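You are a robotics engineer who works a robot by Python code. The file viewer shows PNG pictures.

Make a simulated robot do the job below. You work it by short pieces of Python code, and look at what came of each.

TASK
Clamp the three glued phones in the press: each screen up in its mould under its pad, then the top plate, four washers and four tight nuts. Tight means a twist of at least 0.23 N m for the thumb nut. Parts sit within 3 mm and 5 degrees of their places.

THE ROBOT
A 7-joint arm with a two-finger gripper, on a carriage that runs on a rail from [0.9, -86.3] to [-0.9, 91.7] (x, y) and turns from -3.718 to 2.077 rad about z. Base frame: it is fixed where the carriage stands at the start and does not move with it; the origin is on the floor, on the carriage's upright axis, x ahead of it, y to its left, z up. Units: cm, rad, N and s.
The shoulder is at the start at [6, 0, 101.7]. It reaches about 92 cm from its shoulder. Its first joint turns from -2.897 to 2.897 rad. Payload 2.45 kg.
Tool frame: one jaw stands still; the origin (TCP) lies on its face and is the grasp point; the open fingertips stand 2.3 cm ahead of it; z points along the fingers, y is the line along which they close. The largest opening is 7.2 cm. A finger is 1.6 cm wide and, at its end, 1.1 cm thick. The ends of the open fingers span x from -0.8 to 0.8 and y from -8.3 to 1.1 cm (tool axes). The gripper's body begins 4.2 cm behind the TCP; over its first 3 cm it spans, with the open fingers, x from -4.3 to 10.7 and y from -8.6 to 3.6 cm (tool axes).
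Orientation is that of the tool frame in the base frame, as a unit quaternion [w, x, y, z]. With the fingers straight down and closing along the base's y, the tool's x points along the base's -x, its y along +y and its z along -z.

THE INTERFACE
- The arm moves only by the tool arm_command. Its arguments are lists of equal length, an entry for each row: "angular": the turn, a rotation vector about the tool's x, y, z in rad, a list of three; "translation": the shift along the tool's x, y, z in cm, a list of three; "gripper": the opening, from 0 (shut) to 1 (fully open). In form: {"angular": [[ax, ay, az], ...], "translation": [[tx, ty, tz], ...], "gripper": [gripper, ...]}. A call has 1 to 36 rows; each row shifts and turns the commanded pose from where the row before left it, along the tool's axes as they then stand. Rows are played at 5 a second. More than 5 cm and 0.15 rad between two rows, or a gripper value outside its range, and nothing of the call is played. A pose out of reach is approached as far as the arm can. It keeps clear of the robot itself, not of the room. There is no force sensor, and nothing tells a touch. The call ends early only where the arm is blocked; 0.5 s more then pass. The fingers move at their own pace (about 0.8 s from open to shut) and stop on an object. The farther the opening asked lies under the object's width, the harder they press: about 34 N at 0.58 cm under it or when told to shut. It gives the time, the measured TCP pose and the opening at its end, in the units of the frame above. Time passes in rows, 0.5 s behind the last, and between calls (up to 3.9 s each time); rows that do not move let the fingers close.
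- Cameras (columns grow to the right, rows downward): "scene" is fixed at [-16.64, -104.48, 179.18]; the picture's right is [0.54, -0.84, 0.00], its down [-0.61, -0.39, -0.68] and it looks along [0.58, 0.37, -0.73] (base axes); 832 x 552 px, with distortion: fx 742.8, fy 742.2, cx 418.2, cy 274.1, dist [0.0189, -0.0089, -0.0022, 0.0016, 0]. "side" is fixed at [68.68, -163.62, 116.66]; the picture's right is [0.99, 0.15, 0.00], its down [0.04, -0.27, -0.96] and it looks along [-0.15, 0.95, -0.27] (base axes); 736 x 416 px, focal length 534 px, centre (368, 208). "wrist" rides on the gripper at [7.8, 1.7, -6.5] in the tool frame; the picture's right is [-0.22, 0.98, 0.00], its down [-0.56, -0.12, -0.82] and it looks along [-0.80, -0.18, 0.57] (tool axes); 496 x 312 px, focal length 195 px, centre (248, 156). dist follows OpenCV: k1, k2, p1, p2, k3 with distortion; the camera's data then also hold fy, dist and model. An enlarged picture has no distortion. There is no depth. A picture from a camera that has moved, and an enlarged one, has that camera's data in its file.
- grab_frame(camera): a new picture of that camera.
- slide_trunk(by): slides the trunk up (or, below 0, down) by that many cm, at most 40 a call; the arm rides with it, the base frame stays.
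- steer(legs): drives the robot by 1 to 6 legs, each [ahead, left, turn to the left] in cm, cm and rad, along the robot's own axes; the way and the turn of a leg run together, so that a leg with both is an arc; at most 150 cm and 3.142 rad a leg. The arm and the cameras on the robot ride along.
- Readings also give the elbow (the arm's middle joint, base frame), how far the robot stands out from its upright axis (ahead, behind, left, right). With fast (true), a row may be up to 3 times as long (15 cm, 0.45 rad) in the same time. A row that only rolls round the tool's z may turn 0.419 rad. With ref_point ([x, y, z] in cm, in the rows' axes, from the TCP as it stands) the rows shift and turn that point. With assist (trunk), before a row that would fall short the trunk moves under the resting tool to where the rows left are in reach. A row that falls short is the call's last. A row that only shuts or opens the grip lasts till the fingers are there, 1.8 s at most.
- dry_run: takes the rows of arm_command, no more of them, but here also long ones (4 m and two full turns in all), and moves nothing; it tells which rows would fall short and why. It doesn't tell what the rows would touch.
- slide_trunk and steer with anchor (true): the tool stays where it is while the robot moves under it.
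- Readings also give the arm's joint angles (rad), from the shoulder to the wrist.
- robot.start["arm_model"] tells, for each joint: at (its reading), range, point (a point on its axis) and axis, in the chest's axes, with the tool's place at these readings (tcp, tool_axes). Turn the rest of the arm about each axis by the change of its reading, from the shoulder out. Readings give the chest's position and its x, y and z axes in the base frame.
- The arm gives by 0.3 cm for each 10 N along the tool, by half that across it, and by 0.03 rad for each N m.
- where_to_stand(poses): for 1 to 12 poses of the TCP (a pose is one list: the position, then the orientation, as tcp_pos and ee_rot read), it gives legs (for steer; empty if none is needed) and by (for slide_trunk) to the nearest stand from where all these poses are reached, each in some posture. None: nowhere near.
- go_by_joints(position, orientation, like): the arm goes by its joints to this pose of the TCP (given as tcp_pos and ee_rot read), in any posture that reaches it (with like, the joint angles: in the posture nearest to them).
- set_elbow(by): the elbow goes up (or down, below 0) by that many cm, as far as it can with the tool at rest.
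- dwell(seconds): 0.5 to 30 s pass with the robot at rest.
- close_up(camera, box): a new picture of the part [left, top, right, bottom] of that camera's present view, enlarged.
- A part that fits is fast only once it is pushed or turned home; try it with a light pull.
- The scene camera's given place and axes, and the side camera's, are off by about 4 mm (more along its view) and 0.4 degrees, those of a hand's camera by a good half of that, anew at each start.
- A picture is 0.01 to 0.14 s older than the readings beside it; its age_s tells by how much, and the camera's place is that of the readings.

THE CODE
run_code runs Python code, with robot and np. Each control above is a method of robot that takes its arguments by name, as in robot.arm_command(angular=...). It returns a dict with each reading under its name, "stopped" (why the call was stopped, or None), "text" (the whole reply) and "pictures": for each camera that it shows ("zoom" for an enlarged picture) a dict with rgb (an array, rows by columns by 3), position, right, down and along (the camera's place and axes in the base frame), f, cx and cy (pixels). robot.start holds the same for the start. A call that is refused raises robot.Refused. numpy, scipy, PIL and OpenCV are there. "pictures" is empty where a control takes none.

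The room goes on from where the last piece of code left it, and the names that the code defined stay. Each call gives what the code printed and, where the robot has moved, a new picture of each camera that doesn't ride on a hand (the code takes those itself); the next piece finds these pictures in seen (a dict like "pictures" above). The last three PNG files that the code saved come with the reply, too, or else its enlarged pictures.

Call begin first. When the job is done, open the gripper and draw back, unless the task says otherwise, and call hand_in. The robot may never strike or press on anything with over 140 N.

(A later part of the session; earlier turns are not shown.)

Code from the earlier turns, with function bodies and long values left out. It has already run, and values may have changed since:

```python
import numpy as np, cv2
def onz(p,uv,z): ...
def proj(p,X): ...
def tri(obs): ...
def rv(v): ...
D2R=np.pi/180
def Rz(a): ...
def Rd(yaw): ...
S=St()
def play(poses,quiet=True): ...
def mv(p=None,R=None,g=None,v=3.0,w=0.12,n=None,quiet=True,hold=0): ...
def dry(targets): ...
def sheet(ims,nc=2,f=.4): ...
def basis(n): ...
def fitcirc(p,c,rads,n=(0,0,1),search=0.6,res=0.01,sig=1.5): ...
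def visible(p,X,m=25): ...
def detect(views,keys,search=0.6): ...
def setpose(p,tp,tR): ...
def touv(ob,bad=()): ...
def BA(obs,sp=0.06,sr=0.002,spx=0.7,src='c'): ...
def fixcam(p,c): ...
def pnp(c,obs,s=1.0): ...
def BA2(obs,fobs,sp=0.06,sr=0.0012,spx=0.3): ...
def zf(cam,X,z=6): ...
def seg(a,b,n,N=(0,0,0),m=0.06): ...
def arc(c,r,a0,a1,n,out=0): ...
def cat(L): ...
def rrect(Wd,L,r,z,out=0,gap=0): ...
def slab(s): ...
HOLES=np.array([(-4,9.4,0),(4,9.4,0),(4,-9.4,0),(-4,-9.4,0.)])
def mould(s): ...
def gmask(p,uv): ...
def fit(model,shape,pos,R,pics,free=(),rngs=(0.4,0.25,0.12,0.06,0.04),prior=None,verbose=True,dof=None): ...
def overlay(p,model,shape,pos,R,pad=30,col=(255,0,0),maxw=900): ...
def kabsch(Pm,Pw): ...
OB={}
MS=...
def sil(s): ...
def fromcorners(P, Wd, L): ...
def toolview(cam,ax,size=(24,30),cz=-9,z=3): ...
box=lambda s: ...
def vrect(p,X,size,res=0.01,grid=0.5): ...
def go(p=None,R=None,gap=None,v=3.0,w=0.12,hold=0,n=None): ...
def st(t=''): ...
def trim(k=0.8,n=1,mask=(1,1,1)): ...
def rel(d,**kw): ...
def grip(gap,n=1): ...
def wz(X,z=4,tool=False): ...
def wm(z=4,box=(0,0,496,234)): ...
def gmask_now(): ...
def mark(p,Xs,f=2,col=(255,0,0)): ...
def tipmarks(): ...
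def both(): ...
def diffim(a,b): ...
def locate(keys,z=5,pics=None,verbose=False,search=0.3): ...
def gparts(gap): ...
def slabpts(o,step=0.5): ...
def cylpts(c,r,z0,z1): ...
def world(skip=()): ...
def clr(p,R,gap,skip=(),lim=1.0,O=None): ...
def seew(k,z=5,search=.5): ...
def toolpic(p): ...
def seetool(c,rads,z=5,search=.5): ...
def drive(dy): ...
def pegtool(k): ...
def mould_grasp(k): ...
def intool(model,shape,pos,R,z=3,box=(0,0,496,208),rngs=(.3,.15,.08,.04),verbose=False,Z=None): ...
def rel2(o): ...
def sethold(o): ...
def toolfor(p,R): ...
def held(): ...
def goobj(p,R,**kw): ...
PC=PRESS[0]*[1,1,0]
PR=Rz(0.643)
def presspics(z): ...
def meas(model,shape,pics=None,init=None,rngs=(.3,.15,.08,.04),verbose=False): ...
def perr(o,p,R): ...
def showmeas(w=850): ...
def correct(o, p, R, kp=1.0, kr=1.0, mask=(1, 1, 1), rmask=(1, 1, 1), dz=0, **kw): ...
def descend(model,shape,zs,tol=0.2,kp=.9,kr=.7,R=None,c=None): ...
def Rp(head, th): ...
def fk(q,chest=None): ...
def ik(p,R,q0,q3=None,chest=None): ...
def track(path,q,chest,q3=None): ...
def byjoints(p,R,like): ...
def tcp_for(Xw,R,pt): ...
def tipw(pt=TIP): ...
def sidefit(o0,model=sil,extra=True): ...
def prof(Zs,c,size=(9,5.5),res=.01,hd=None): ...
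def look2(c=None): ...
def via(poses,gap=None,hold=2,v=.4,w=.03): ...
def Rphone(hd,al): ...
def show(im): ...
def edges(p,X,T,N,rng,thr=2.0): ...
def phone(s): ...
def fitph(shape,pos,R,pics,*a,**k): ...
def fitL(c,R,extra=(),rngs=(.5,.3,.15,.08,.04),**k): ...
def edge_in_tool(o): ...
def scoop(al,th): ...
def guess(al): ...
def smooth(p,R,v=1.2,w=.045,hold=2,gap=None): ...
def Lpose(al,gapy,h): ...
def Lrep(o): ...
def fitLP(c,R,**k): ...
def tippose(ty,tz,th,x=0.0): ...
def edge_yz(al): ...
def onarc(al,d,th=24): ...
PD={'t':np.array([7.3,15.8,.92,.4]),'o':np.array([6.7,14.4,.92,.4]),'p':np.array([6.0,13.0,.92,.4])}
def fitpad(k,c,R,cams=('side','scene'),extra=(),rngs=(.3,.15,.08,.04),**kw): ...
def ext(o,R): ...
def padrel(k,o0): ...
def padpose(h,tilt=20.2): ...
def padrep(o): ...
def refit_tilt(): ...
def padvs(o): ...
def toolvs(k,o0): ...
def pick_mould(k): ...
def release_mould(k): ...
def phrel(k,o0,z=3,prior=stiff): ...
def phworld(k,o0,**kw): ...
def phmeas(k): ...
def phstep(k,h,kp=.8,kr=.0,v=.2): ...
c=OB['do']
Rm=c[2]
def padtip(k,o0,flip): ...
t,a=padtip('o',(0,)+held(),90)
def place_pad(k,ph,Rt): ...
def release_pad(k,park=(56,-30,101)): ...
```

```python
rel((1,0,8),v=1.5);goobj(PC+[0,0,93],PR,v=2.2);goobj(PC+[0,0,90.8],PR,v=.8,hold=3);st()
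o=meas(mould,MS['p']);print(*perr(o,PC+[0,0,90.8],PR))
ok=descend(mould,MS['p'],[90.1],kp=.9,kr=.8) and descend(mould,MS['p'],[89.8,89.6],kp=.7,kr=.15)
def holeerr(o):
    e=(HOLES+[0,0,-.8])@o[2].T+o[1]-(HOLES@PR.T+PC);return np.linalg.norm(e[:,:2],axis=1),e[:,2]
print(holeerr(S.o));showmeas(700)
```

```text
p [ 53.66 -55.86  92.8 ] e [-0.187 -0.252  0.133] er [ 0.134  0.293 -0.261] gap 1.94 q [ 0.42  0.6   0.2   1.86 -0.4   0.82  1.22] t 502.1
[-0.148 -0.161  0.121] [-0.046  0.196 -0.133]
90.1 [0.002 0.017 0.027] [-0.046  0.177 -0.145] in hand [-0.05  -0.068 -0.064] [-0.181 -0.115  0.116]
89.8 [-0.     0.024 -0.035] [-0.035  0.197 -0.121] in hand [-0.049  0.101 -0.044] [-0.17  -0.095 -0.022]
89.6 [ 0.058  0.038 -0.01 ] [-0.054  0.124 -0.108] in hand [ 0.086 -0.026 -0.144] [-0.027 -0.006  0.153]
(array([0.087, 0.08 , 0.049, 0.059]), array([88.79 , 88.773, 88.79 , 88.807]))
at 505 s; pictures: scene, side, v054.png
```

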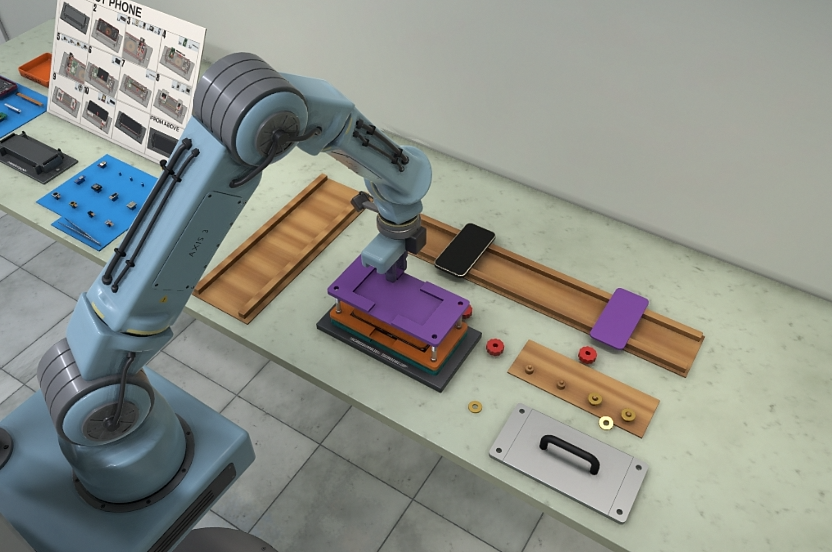

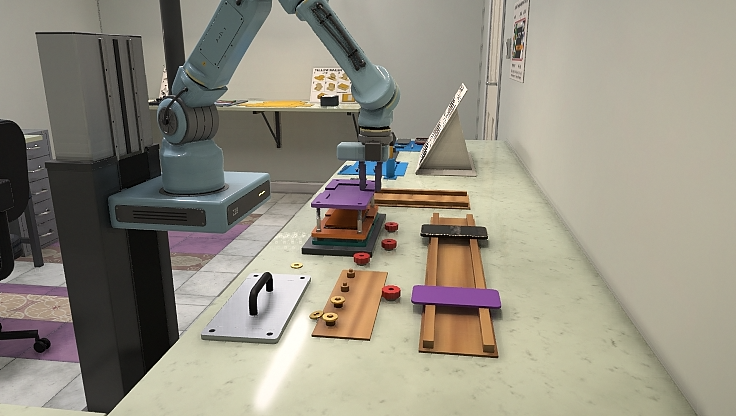

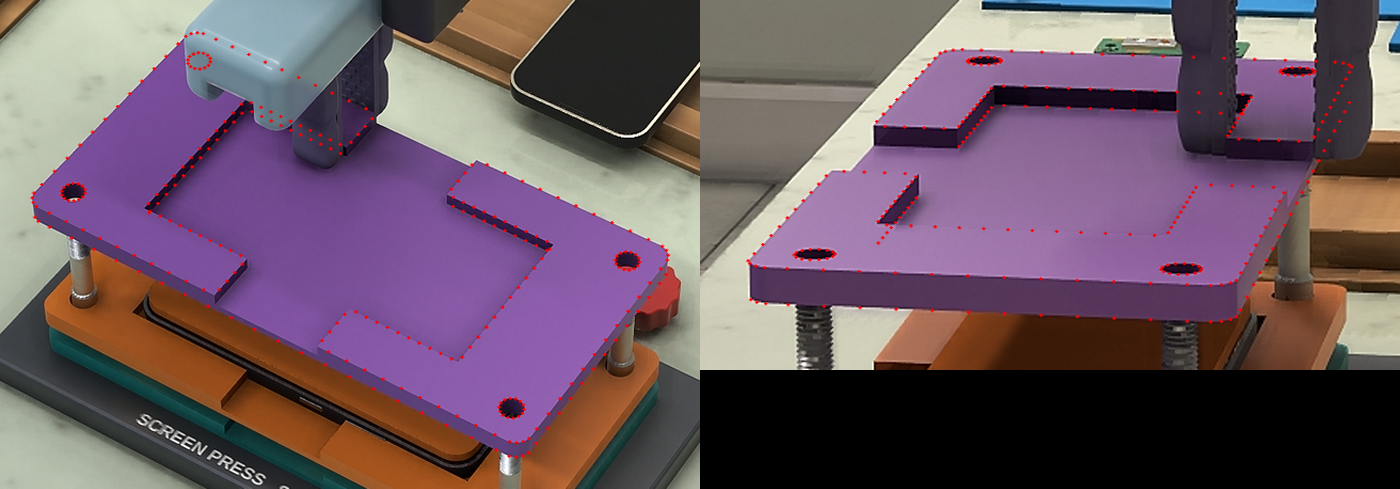

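```python
ok=descend(mould,MS['p'],[89.4,89.15,88.8,88.3,87.6,86.9,86.2,85.6,85.23],kp=.6,kr=0.05);print(ok);showmeas(700)
```

```text
89.4 [0.049 0.029 0.023] [-0.043  0.169 -0.114] in hand [ 0.012  0.054 -0.065] [-0.178  0.039  0.147]
89.15 [-0.059 -0.044 -0.039] [-0.044  0.161 -0.053] in hand [-0.102  0.095  0.056] [-0.179  0.031  0.208]
88.8 [-0.055 -0.039  0.038] [-0.042  0.17  -0.099] in hand [-0.206  0.009 -0.061] [-0.177  0.041  0.162]
88.3 [ 0.058  0.032 -0.023] [-0.021  0.198 -0.007] in hand [ 0.007  0.058 -0.009] [-0.075 -0.014 -0.07 ]
87.6 [ 0.009  0.032 -0.081] [-0.029  0.198 -0.12 ] in hand [-0.019 -0.141 -0.046] [-0.003 -0.095  0.141]
86.9 [-0.003 -0.035  0.04 ] [ 0.019 -0.007 -0.047] in hand [-0.127  0.037 -0.038] [-0.117  0.025  0.052]
86.2 [ 0.016 -0.018 -0.03 ] [ 0.009  0.014 -0.045] in hand [-0.032  0.107 -0.078] [-0.127  0.046  0.054]
85.6 [-0.05  -0.017  0.121] [-0.017  0.005  0.011] in hand [ 0.048  0.037 -0.118] [-0.153  0.038  0.03 ]
85.23 [-0.049  0.017 -0.004] [-0.034  0.036  0.006] in hand [ 0.091  0.079 -0.033] [-0.17   0.069  0.024]
True
at 513 s; pictures: scene, side, v055.png
```

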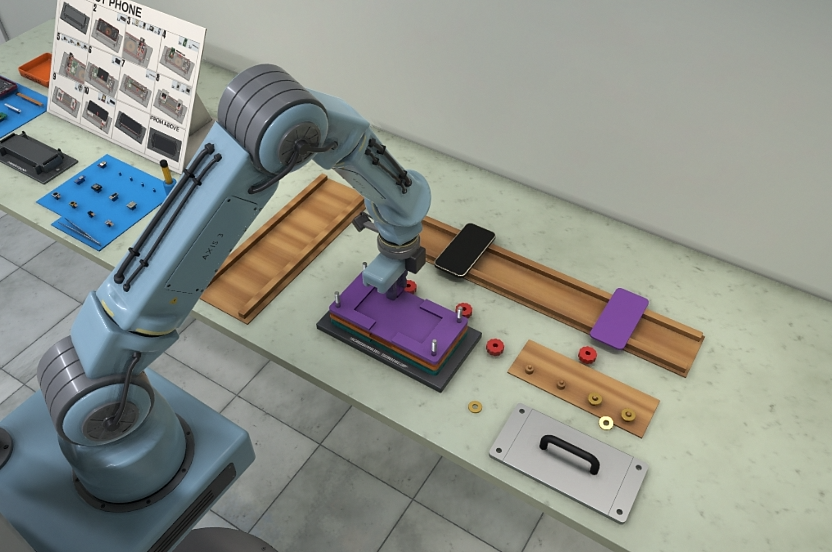

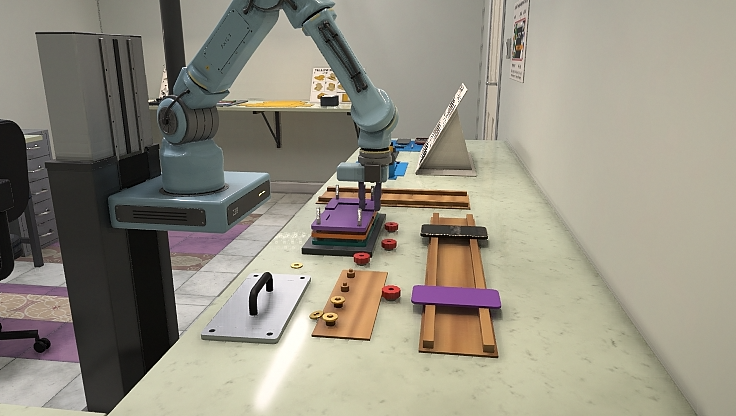

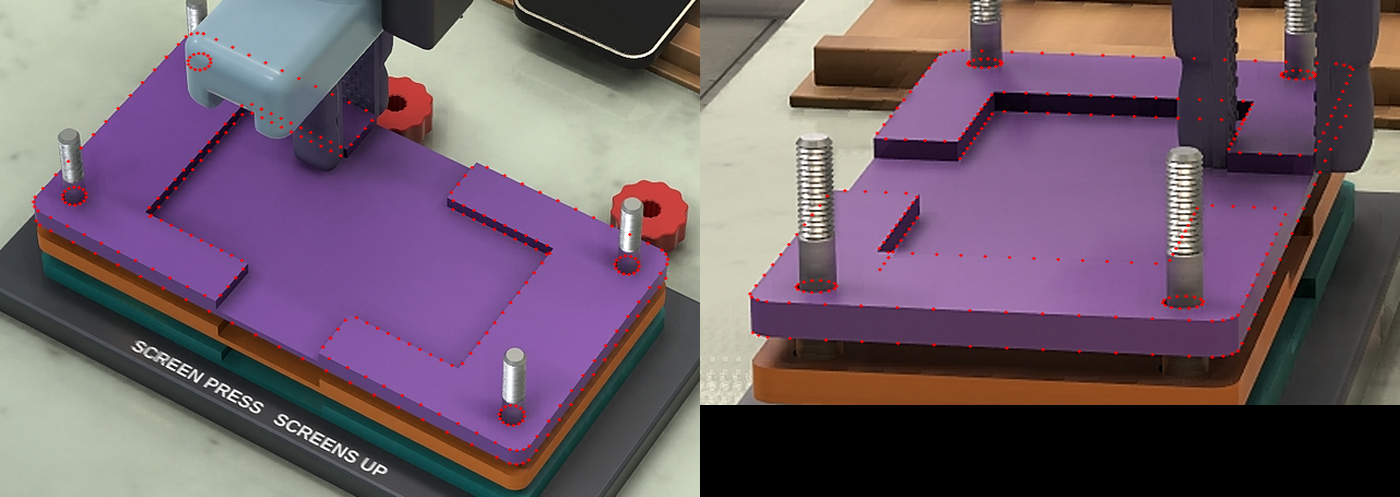

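```python
release_mould('p')
c=OB['hS']=phworld('S',OB['hS'],verbose=True);Rm=c[2]=c[2] if False else c[2]
```

```text
fit pos [ 48.549 -58.754  85.226] yaw 0.62 tilt deg [-0.01  -0.011] shape  n [283, 259] inl 0.91
fit pos [ 70.605 -59.028  82.326] yaw 90.63 tilt deg [ 0.003 -0.005] shape  n [111, 76] inl 0.95
Traceback (most recent call last):
  File "code98", line 3, in <module>
    c=OB['hS']=phworld('S',OB['hS'],verbose=True);Rm=c[2]=c[2] if False else c[2]
                                                     ~^^^
TypeError: 'tuple' object does not support item assignment
at 518 s; pictures: scene, side, 1221_zoom.png, 1222_zoom.png, 1223_zoom.png
```

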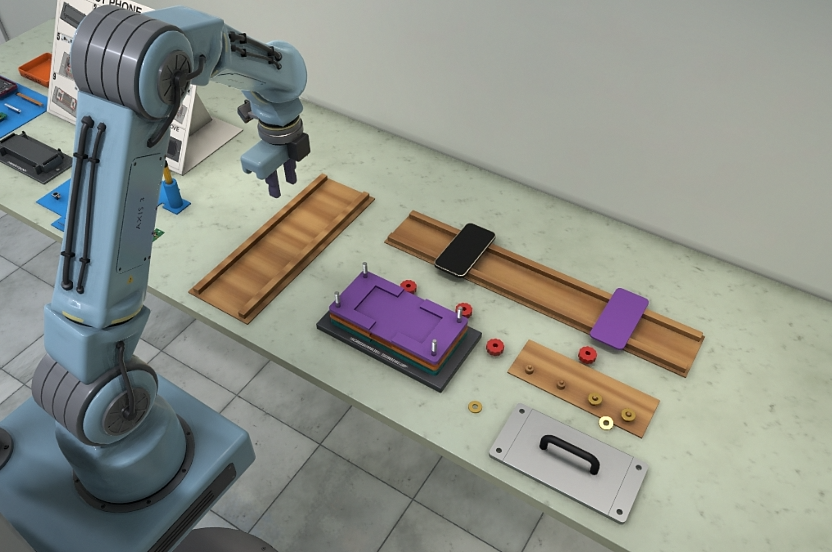

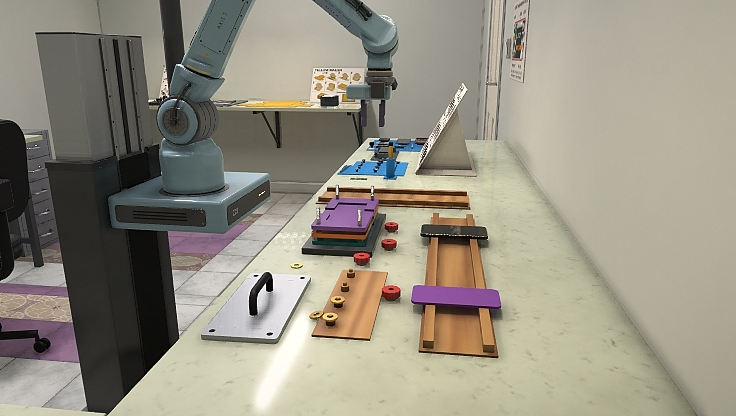

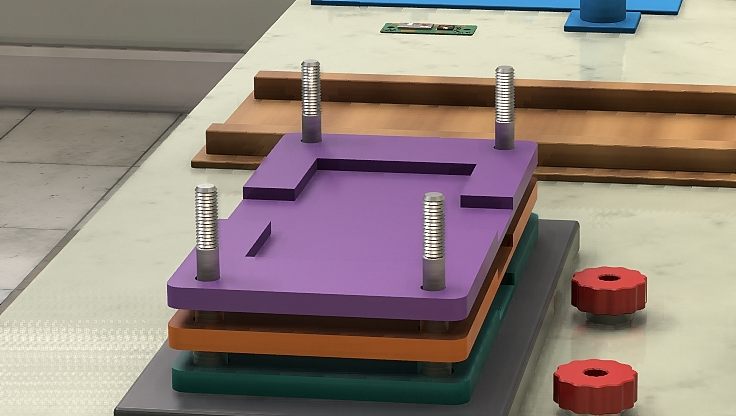

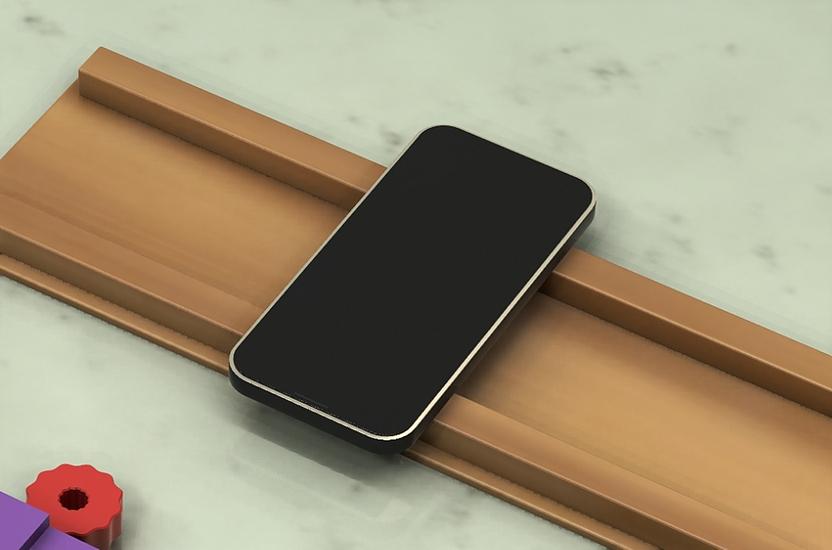

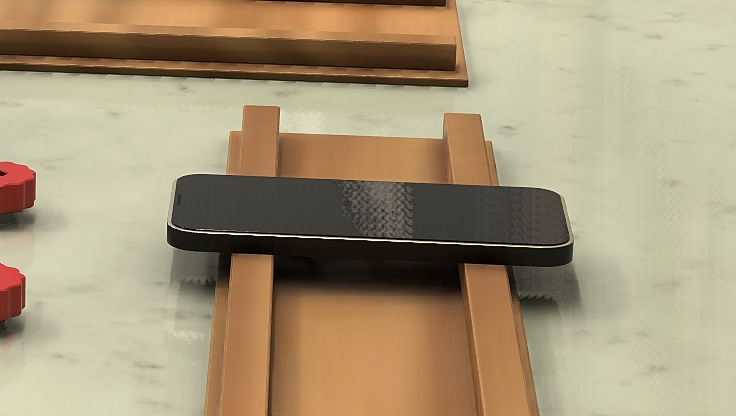

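```python
c=OB['hS'];Rm=c[2];R=Rm@Rd(-90);up=Rm[:,2]
pg=c[1]+Rm@np.array([3.2+.3,0,2.3-.6]);print(clr(pg,R,7.2,skip=['hS']))
go(pg+up*13,R,gap=7.22);go(pg+up*1.7,v=1.3,hold=2);st()
t,a=phrel('S',c);assert abs(t[0]-3.5)<.35
rel(Rm@[3.5-t[0],-t[1],.15-t[2]],v=.3,hold=2);t,a=phrel('S',c);assert abs(t[0]-3.55)<.25
rel(Rm@[3.4-t[0],0,-.6-t[2]],v=.2,hold=2);t,a=phrel('S',c)
print(grip(5.7,3));t,a=phrel('S',c);sethold(S.o)
rel((0,0,.6),v=.2);rel((0,0,3),v=.7,hold=2);t,a=phrel('S',(0,)+held());assert abs(S.gap-6.35)<.1
MC,MR=OB['mp'][1],Rz(.62)
rel((-2,0,7),v=1.5);goobj(MC+[0,0,9],MR,v=2,w=.09);goobj(MC+[0,0,3],MR,v=1,hold=3)
o=phmeas('S')
e,er=phstep('S',1.9,kr=.9,v=.4);e,er=phstep('S',1.3,kr=.1);e,er=phstep('S',.95)
for i in range(5):
    if np.abs(e[:2]).max()<.04 and abs(er[2])<.25: break
    e,er=phstep('S',.92,kp=.6,kr=.5 if abs(er[2])>.25 else 0)
showmeas(700)
```

```text
{}
 p [ 70.39 -55.68  85.82] e [-0.176 -0.151  0.094] er [ 0.11   0.235 -0.398] gap 7.15 q [ 0.44  1.08  0.5   1.16 -0.85  1.21 -0.25] t 523.9
tip in phone [3.529 0.204 1.104] rot [ 0.229 -0.112 -0.32 ] gap 7.15
tip in phone [ 3.429 -0.063  0.097] rot [ 0.221 -0.002 -0.28 ] gap 7.15
tip in phone [ 3.428 -0.078 -0.546] rot [ 0.218 -0.004 -0.274] gap 7.15
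6.35
tip in phone [ 3.193 -0.068 -0.542] rot [ 0.217 -0.004 -0.19 ] gap 6.35
tip in phone [ 3.188 -0.068 -0.545] rot [ 0.196 -0.01  -0.164] gap 6.35
vs mould [-0.152 -0.093  3.01 ] [0.055 0.294 0.196]
vs mould [-0.011 -0.036  1.845] [-0.289 -0.117 -0.333]
vs mould [-0.029  0.01   1.365] [-0.281 -0.115 -0.334]
vs mould [0.073 0.02  0.865] [-0.278 -0.183 -0.32 ]
vs mould [0.069 0.023 0.867] [-0.277 -0.142 -0.322]
vs mould [-0.014 -0.063  0.934] [0.163 0.05  0.183]
vs mould [-0.052  0.021  0.993] [0.136 0.035 0.162]
vs mould [-0.037  0.022  0.924] [0.145 0.046 0.175]
at 544 s; pictures: scene, side, v056.png
```

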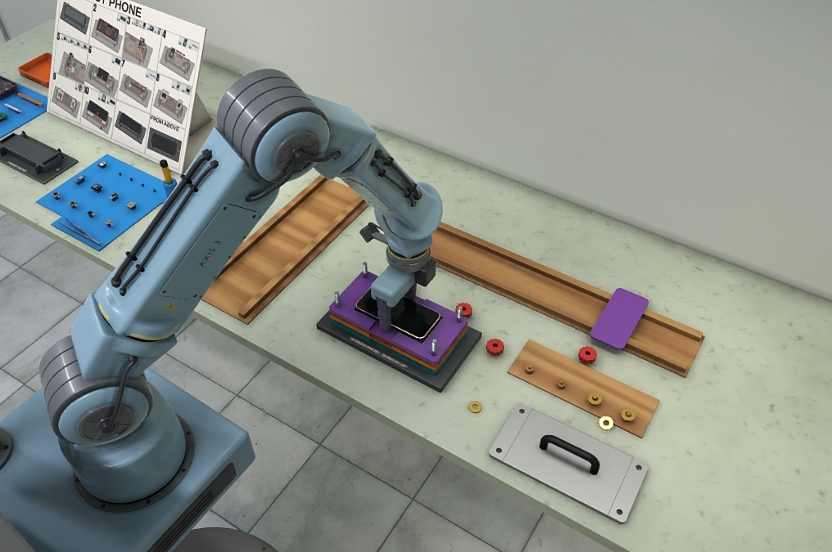

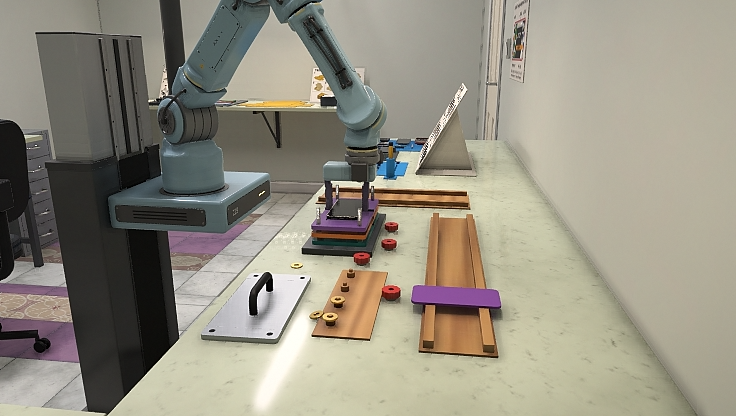

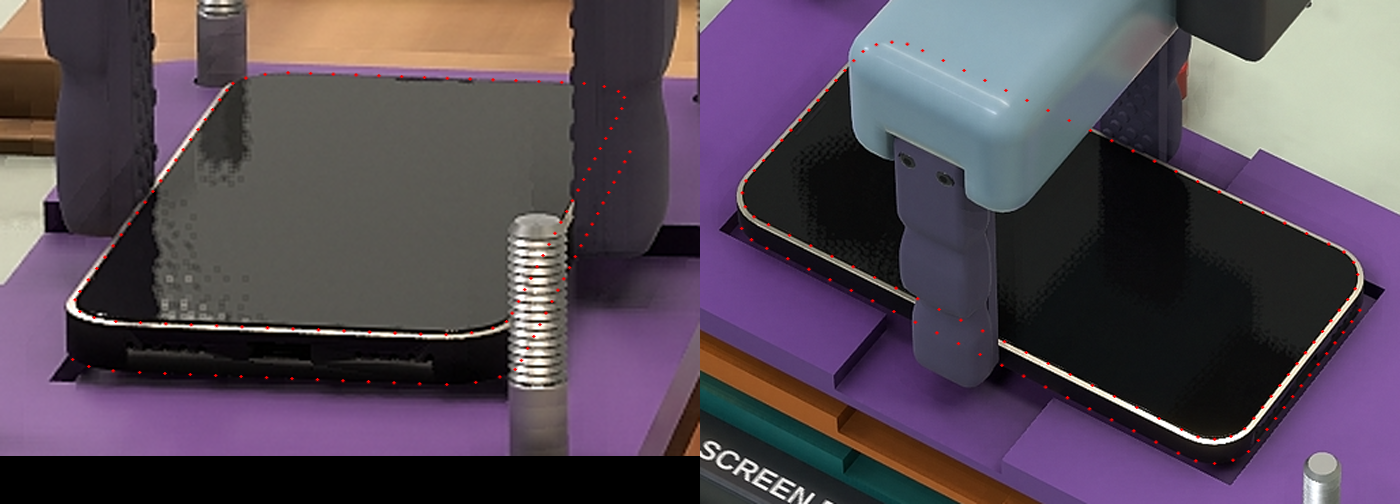

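```python
import inspect
for h in (.75,.58,.4,.255):
    e,er=phstep('S',h,kp=.5,v=.1)
    print(h,np.round(e,3),np.round(er,2))
    if e[2]-h>.14:
        print('halt');break
st()
```

```text
vs mould [ 0.026 -0.059  0.761] [0.138 0.037 0.137]
0.75 [ 0.026 -0.059  0.761] [0.14 0.04 0.14]
vs mould [ 0.036 -0.06   0.601] [0.155 0.049 0.166]
0.58 [ 0.036 -0.06   0.601] [0.15 0.05 0.17]
vs mould [-0.048 -0.031  0.35 ] [0.158 0.031 0.142]
0.4 [-0.048 -0.031  0.35 ] [0.16 0.03 0.14]
vs mould [-0.06   0.038  0.306] [0.135 0.003 0.07 ]
0.255 [-0.06   0.038  0.306] [0.14 0.   0.07]
 p [ 51.64 -58.7   87.3 ] e [-0.217 -0.066  0.011] er [-0.15  -0.069 -0.121] gap 6.35 q [ 0.49  0.68  0.19  1.92 -0.39  0.65  1.23] t 547.3
at 547 s; pictures: scene, side, 1297_zoom.png, 1299_zoom.png, 1300_zoom.png
```

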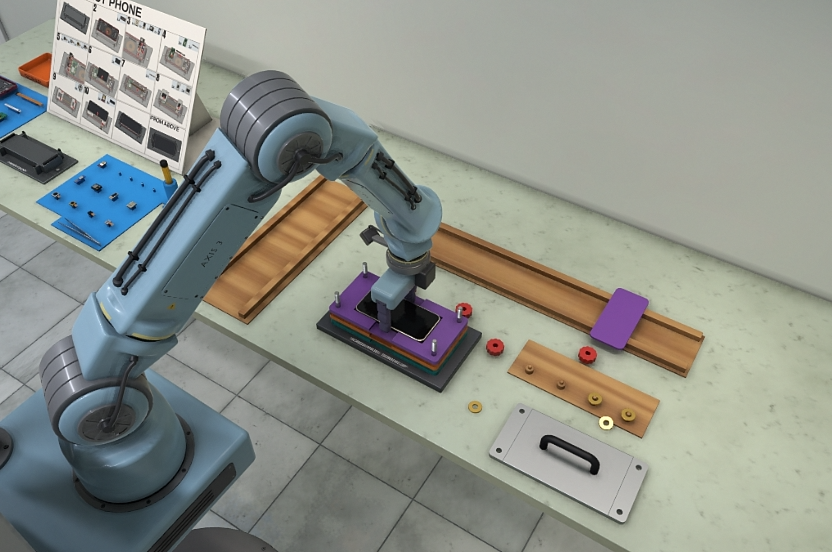

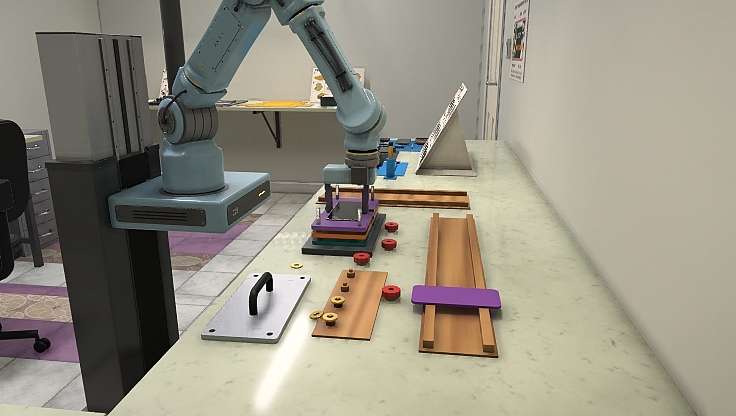

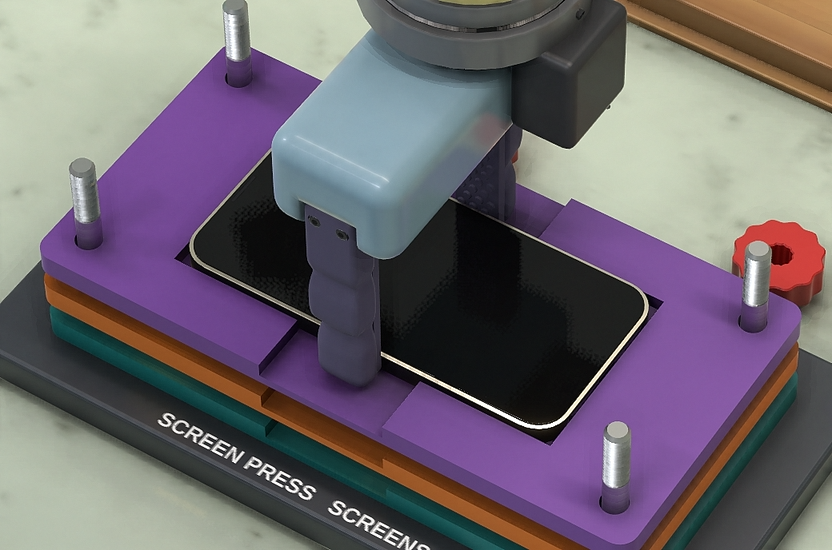

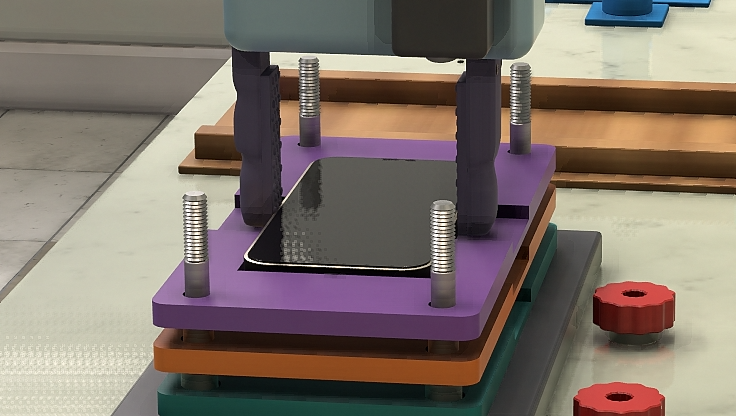

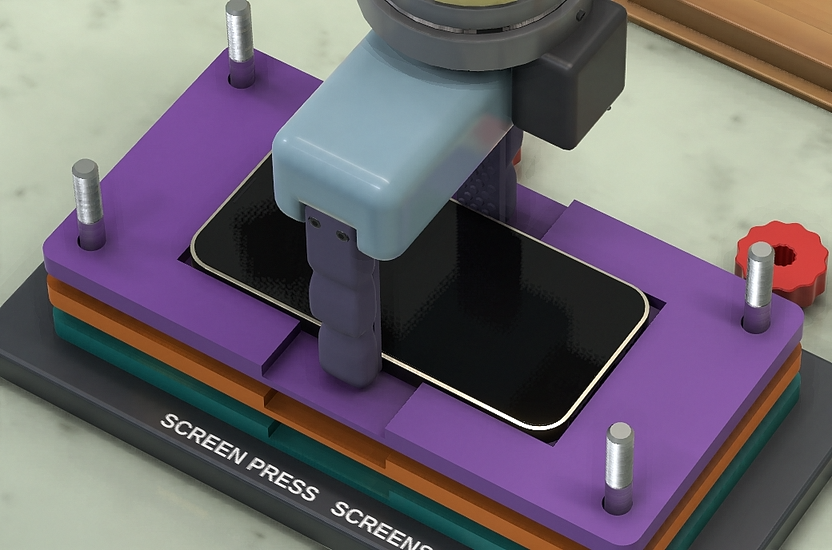

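```python
ref=S.o
print(ref[0] if isinstance(ref,(tuple,list)) else ref)
grip(7.22,3)
rel(S.tR@np.array([0,.3,0]),v=.2)
rel(np.array([0,0,2.5]),v=.4)
rel(np.array([0,0,6.]),v=1.5)
st()
r=phworld('S',ref)
print(r)
print(OB['hM'] if 'hM' in OB else OB.keys())
```

```text
[ 6.37  13.38   1.05   0.745  0.125  0.065]
 p [ 52.03 -58.8   95.78] e [-0.127 -0.169 -0.009] er [-0.151  0.093 -0.121] gap 7.19 q [ 0.53  0.54  0.25  1.86 -0.41  0.89  1.13] t 551.8
(array([ 6.37 , 13.38 ,  1.05 ,  0.745,  0.125,  0.065]), array([ 48.485, -58.718,  85.472]), array([[ 1.   , -0.011, -0.001],
       [ 0.011,  1.   ,  0.001],
       [ 0.001, -0.001,  1.   ]]))
(array([ 7.07 , 14.78 ,  1.05 ,  0.79 ,  0.125,  0.065]), array([ 48.499, -58.733,  84.024]), array([[ 1.   , -0.01 , -0.   ],
       [ 0.01 ,  1.   ,  0.001],
       [ 0.   , -0.001,  1.   ]]))
at 552 s; pictures: scene, side, 1306_zoom.png, 1307_zoom.png
```

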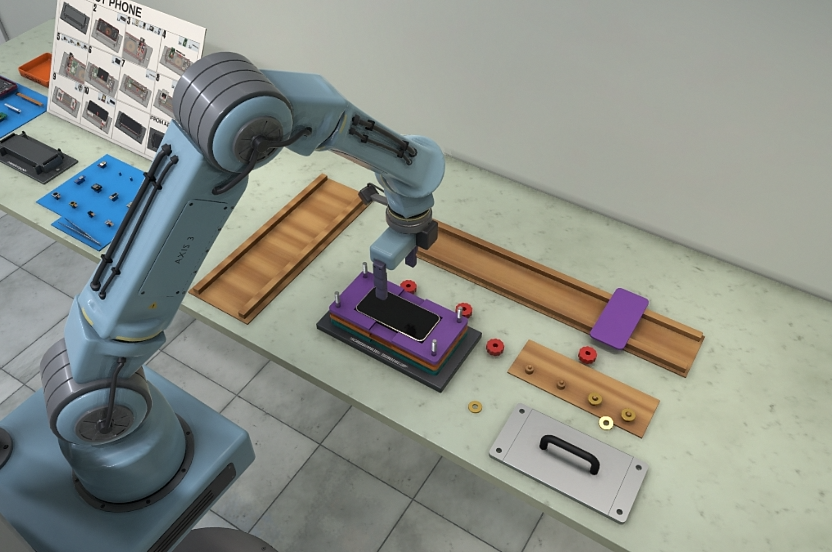

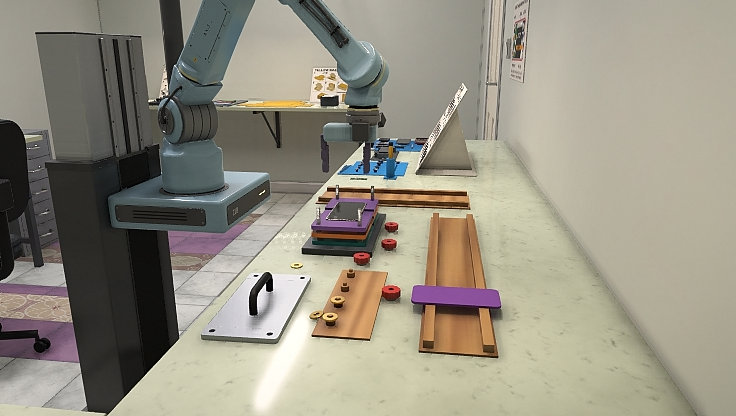

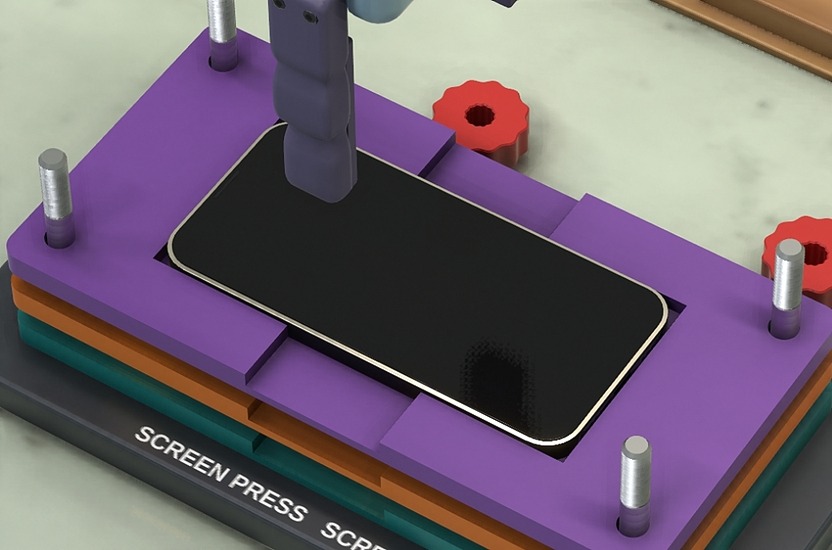

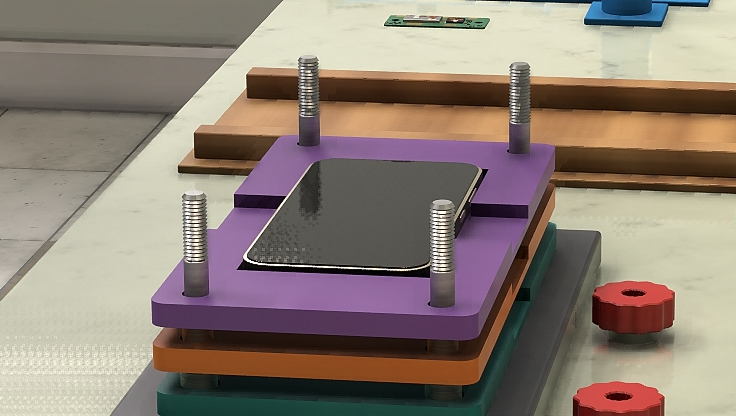

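```python
OB['hS']=r
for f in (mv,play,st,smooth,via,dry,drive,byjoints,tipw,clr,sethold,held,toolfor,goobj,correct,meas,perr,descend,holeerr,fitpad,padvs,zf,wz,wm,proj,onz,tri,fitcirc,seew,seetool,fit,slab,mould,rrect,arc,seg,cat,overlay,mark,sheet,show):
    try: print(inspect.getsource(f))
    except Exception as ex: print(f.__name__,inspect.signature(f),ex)
print(OB['dp']);print(OB['plate']);print(PD);print(HOLES);print(MS)
```

```text
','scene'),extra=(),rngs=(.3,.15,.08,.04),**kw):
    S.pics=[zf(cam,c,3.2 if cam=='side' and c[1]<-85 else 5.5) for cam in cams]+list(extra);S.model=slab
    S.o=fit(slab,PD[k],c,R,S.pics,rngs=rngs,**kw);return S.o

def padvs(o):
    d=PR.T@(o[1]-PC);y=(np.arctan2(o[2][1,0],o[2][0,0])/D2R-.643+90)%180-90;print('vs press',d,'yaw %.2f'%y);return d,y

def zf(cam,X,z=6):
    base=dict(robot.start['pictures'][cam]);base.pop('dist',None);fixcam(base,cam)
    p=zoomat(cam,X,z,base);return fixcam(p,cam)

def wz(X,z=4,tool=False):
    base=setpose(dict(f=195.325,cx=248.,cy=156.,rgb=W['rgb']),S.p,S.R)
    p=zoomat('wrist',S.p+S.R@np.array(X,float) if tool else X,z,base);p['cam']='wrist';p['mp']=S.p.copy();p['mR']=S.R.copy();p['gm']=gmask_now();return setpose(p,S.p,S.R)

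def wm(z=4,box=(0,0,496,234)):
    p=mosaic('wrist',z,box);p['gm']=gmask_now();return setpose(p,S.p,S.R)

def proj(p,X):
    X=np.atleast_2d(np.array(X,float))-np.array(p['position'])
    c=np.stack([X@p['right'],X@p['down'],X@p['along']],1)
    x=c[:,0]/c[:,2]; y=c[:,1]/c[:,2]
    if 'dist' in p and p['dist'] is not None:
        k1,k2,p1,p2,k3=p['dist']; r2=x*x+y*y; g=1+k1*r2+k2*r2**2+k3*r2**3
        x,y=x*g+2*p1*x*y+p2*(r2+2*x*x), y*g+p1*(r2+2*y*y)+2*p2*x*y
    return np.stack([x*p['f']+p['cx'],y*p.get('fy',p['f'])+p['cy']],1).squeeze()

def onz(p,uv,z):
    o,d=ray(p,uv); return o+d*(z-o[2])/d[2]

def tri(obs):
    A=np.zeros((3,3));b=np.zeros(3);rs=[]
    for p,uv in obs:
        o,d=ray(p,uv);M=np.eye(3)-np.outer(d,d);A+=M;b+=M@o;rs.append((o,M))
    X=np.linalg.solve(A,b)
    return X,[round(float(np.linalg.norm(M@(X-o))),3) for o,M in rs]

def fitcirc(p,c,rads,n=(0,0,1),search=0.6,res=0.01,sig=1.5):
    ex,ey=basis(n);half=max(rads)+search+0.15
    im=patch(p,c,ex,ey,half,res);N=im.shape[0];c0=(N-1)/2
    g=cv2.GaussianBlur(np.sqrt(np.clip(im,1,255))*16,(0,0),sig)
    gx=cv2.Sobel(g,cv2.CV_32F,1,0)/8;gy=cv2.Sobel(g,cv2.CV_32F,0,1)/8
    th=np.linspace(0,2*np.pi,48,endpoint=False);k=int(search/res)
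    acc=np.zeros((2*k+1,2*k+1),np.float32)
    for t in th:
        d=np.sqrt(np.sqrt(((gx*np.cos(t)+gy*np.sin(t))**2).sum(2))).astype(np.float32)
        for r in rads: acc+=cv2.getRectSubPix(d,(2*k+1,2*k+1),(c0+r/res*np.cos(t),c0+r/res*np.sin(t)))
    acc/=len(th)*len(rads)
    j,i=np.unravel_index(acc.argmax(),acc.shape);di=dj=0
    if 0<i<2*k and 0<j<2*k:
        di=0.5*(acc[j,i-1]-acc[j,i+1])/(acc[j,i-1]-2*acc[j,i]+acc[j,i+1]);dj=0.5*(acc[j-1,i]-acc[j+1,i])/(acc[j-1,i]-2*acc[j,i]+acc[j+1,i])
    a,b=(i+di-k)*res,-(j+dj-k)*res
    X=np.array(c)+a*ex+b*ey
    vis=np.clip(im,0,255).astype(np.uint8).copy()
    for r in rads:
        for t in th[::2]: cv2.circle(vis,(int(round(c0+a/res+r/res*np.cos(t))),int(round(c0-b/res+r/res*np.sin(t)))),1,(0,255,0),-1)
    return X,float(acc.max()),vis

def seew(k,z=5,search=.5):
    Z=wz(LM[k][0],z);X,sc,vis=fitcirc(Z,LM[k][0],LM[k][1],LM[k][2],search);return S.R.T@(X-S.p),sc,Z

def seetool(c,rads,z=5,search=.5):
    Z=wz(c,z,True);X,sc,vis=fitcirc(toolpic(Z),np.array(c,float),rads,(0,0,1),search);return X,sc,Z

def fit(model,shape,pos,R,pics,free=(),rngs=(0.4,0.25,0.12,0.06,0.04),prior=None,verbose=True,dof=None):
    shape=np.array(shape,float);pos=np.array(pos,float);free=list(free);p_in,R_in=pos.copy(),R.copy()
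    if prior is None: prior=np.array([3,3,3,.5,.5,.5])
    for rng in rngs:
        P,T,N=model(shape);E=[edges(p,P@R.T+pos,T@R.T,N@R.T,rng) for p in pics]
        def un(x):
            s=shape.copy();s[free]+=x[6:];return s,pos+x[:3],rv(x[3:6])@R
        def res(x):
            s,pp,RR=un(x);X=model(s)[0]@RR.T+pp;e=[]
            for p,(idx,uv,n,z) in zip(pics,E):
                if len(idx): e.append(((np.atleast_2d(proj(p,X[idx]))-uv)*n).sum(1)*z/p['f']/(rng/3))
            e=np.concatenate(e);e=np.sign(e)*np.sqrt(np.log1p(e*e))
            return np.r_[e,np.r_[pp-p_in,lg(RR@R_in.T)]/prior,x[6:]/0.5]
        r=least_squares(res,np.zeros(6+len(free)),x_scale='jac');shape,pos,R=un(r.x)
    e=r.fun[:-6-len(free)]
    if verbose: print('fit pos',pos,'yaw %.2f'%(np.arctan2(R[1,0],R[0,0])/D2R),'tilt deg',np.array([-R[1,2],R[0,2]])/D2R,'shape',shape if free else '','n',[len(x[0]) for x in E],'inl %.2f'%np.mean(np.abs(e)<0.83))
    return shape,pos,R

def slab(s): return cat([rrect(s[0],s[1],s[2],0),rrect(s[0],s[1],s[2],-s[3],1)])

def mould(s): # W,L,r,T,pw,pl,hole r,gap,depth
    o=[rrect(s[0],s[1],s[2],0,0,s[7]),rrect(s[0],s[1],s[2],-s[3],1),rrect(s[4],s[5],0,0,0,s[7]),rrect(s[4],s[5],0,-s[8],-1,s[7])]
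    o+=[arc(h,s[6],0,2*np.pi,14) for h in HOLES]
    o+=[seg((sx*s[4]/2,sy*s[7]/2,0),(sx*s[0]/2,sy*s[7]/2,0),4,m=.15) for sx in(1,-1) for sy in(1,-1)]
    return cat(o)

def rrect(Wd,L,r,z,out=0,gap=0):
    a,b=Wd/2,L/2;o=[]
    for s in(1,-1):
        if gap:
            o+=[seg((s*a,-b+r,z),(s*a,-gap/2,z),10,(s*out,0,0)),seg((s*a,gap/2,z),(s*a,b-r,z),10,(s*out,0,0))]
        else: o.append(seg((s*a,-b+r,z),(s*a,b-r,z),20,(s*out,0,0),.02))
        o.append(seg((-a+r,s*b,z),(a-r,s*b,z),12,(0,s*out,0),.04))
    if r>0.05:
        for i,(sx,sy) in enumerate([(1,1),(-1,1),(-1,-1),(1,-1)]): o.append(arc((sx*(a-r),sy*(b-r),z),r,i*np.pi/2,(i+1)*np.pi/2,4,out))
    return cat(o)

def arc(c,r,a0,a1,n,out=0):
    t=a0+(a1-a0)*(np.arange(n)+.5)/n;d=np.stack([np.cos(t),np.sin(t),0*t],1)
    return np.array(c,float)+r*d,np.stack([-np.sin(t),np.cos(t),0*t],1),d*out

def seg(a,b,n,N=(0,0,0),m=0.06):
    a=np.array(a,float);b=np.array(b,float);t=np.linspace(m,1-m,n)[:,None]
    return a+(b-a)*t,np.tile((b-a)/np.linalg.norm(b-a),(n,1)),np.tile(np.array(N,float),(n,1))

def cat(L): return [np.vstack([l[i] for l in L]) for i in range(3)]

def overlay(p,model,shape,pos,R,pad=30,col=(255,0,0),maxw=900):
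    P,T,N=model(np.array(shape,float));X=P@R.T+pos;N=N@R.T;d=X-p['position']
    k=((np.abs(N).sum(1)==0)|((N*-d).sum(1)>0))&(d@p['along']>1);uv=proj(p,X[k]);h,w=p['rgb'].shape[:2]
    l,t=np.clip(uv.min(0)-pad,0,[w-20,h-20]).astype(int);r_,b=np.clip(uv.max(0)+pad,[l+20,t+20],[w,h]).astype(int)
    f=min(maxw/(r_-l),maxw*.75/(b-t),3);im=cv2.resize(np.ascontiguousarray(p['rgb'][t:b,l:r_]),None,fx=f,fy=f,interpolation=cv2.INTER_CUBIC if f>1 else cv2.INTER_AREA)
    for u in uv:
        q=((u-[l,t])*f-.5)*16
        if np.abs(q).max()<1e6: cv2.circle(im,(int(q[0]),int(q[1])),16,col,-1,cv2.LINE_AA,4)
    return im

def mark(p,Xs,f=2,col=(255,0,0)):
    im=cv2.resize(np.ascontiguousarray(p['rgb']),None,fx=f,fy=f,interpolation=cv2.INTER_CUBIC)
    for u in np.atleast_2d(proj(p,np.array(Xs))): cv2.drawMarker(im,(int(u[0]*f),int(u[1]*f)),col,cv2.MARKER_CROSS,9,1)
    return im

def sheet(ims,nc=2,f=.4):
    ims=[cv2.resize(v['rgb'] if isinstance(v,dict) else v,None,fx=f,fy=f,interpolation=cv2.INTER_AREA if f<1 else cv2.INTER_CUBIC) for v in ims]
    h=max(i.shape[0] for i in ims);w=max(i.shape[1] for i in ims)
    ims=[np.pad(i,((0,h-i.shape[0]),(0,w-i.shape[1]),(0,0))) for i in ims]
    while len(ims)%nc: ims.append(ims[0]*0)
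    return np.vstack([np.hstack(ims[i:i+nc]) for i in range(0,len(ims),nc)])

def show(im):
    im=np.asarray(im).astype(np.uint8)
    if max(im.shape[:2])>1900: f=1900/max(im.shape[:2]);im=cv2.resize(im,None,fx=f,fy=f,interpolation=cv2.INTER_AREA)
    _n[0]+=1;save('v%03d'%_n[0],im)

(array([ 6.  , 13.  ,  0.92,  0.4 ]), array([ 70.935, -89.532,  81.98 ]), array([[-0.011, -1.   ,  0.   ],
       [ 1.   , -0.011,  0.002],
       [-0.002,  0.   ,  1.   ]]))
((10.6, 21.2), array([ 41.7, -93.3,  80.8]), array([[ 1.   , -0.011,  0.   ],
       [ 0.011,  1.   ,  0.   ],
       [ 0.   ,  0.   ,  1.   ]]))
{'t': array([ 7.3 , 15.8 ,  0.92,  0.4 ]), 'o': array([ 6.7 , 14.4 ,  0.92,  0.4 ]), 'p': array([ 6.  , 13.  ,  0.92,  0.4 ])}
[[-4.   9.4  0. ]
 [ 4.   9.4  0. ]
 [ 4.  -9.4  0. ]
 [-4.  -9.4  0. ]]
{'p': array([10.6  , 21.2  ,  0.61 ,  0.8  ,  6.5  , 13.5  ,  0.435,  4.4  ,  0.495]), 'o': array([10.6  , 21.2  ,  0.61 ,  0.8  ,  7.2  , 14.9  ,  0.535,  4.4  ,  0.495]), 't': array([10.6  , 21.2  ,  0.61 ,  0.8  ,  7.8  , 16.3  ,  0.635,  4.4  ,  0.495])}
at 552 s; pictures: none, as the robot has not moved
```

```python
go((54,-58,101),v=2.5,hold=1)
drive(-33)
od=fitpad('p',OB['dp'][1],OB['dp'][2]);OB['dp']=od
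Rm=Rz(np.arctan2(od[2][1,0],od[2][0,0])/D2R);Rg=Rm@Rd(-90)
pg=od[1]+Rg[:,1]*(3.0+.45)+[0,0,2.3-.3]
print(pg,clr(pg,Rg,7.22,skip=('dp',)))
print(dry([(pg+[0,0,12],Rg),(pg,Rg)]))
smooth(pg+[0,0,12],Rg,v=3,w=.12)
go(pg+[0,0,2.5],v=2,hold=2);trim();st()
t,a=padtip('p',od,-90)
show(overlay(S.Z,slab,*S.o))
```

```text
carriage [0.94, -74.61, -0.005] [0.9, -74.52, 101.85] None
fit pos [ 70.771 -89.475  81.979] yaw 90.62 tilt deg [-0.074 -0.002] shape  n [106, 64] inl 0.89
[ 70.733 -86.025  83.979] {}
every row is in reach
 p [ 70.8  -85.95  86.55] e [0.067 0.075 0.071] er [0.    0.    0.297] gap 7.19 q [ 0.41  1.06  0.5   1.19 -0.85  1.19 -0.2 ] t 563.5
tip in pad [3.583 0.027 2.268] rot [-0.127 -0.029  0.263] gap 7.19
at 564 s; pictures: scene, side, v057.png
```

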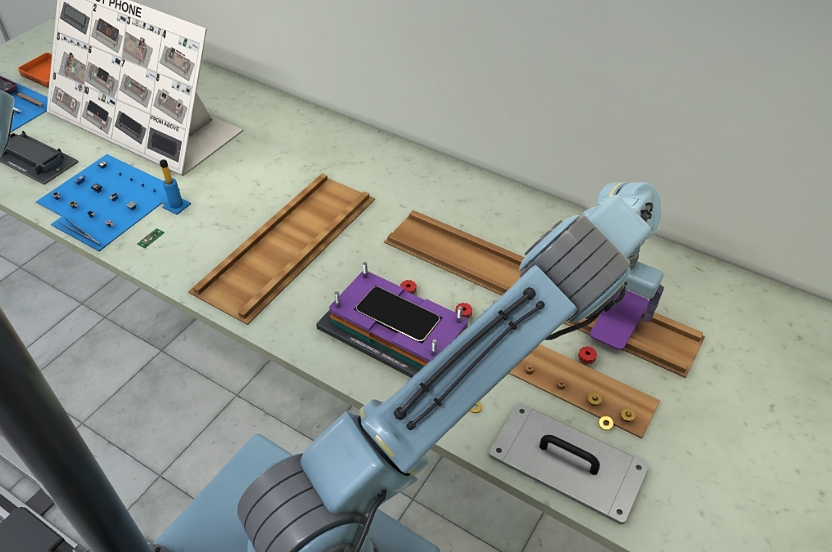

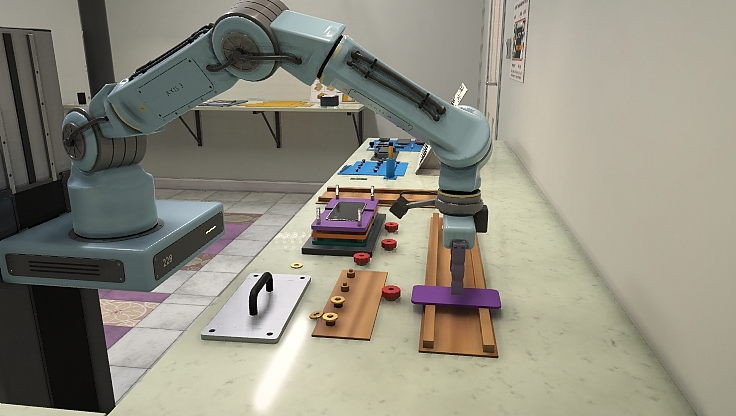

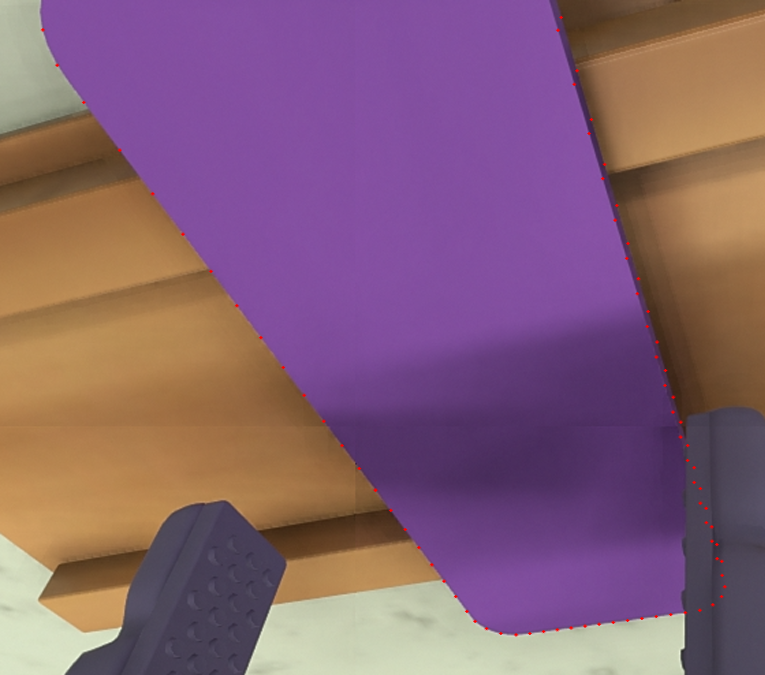

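```python
o=S.o
go(S.tp+[0,0,-(t[2]+.28)],rv(-a*D2R*np.array([0,0,1]))@S.tR,v=.6,hold=2)
t,a=padtip('p',S.o,-90)
rel(S.o[2]@np.array([3.10-t[0],-t[1],-.3-t[2]]),v=.2,hold=2)
t,a=padtip('p',S.o,-90)
show(overlay(S.Z,slab,*S.o))
```

```text
tip in pad [ 3.576  0.04  -0.294] rot [-0.077  0.049  0.247] gap 7.19
tip in pad [ 3.054 -0.048 -0.316] rot [0.072 0.101 0.121] gap 7.19
at 566 s; pictures: scene, side, v058.png
```

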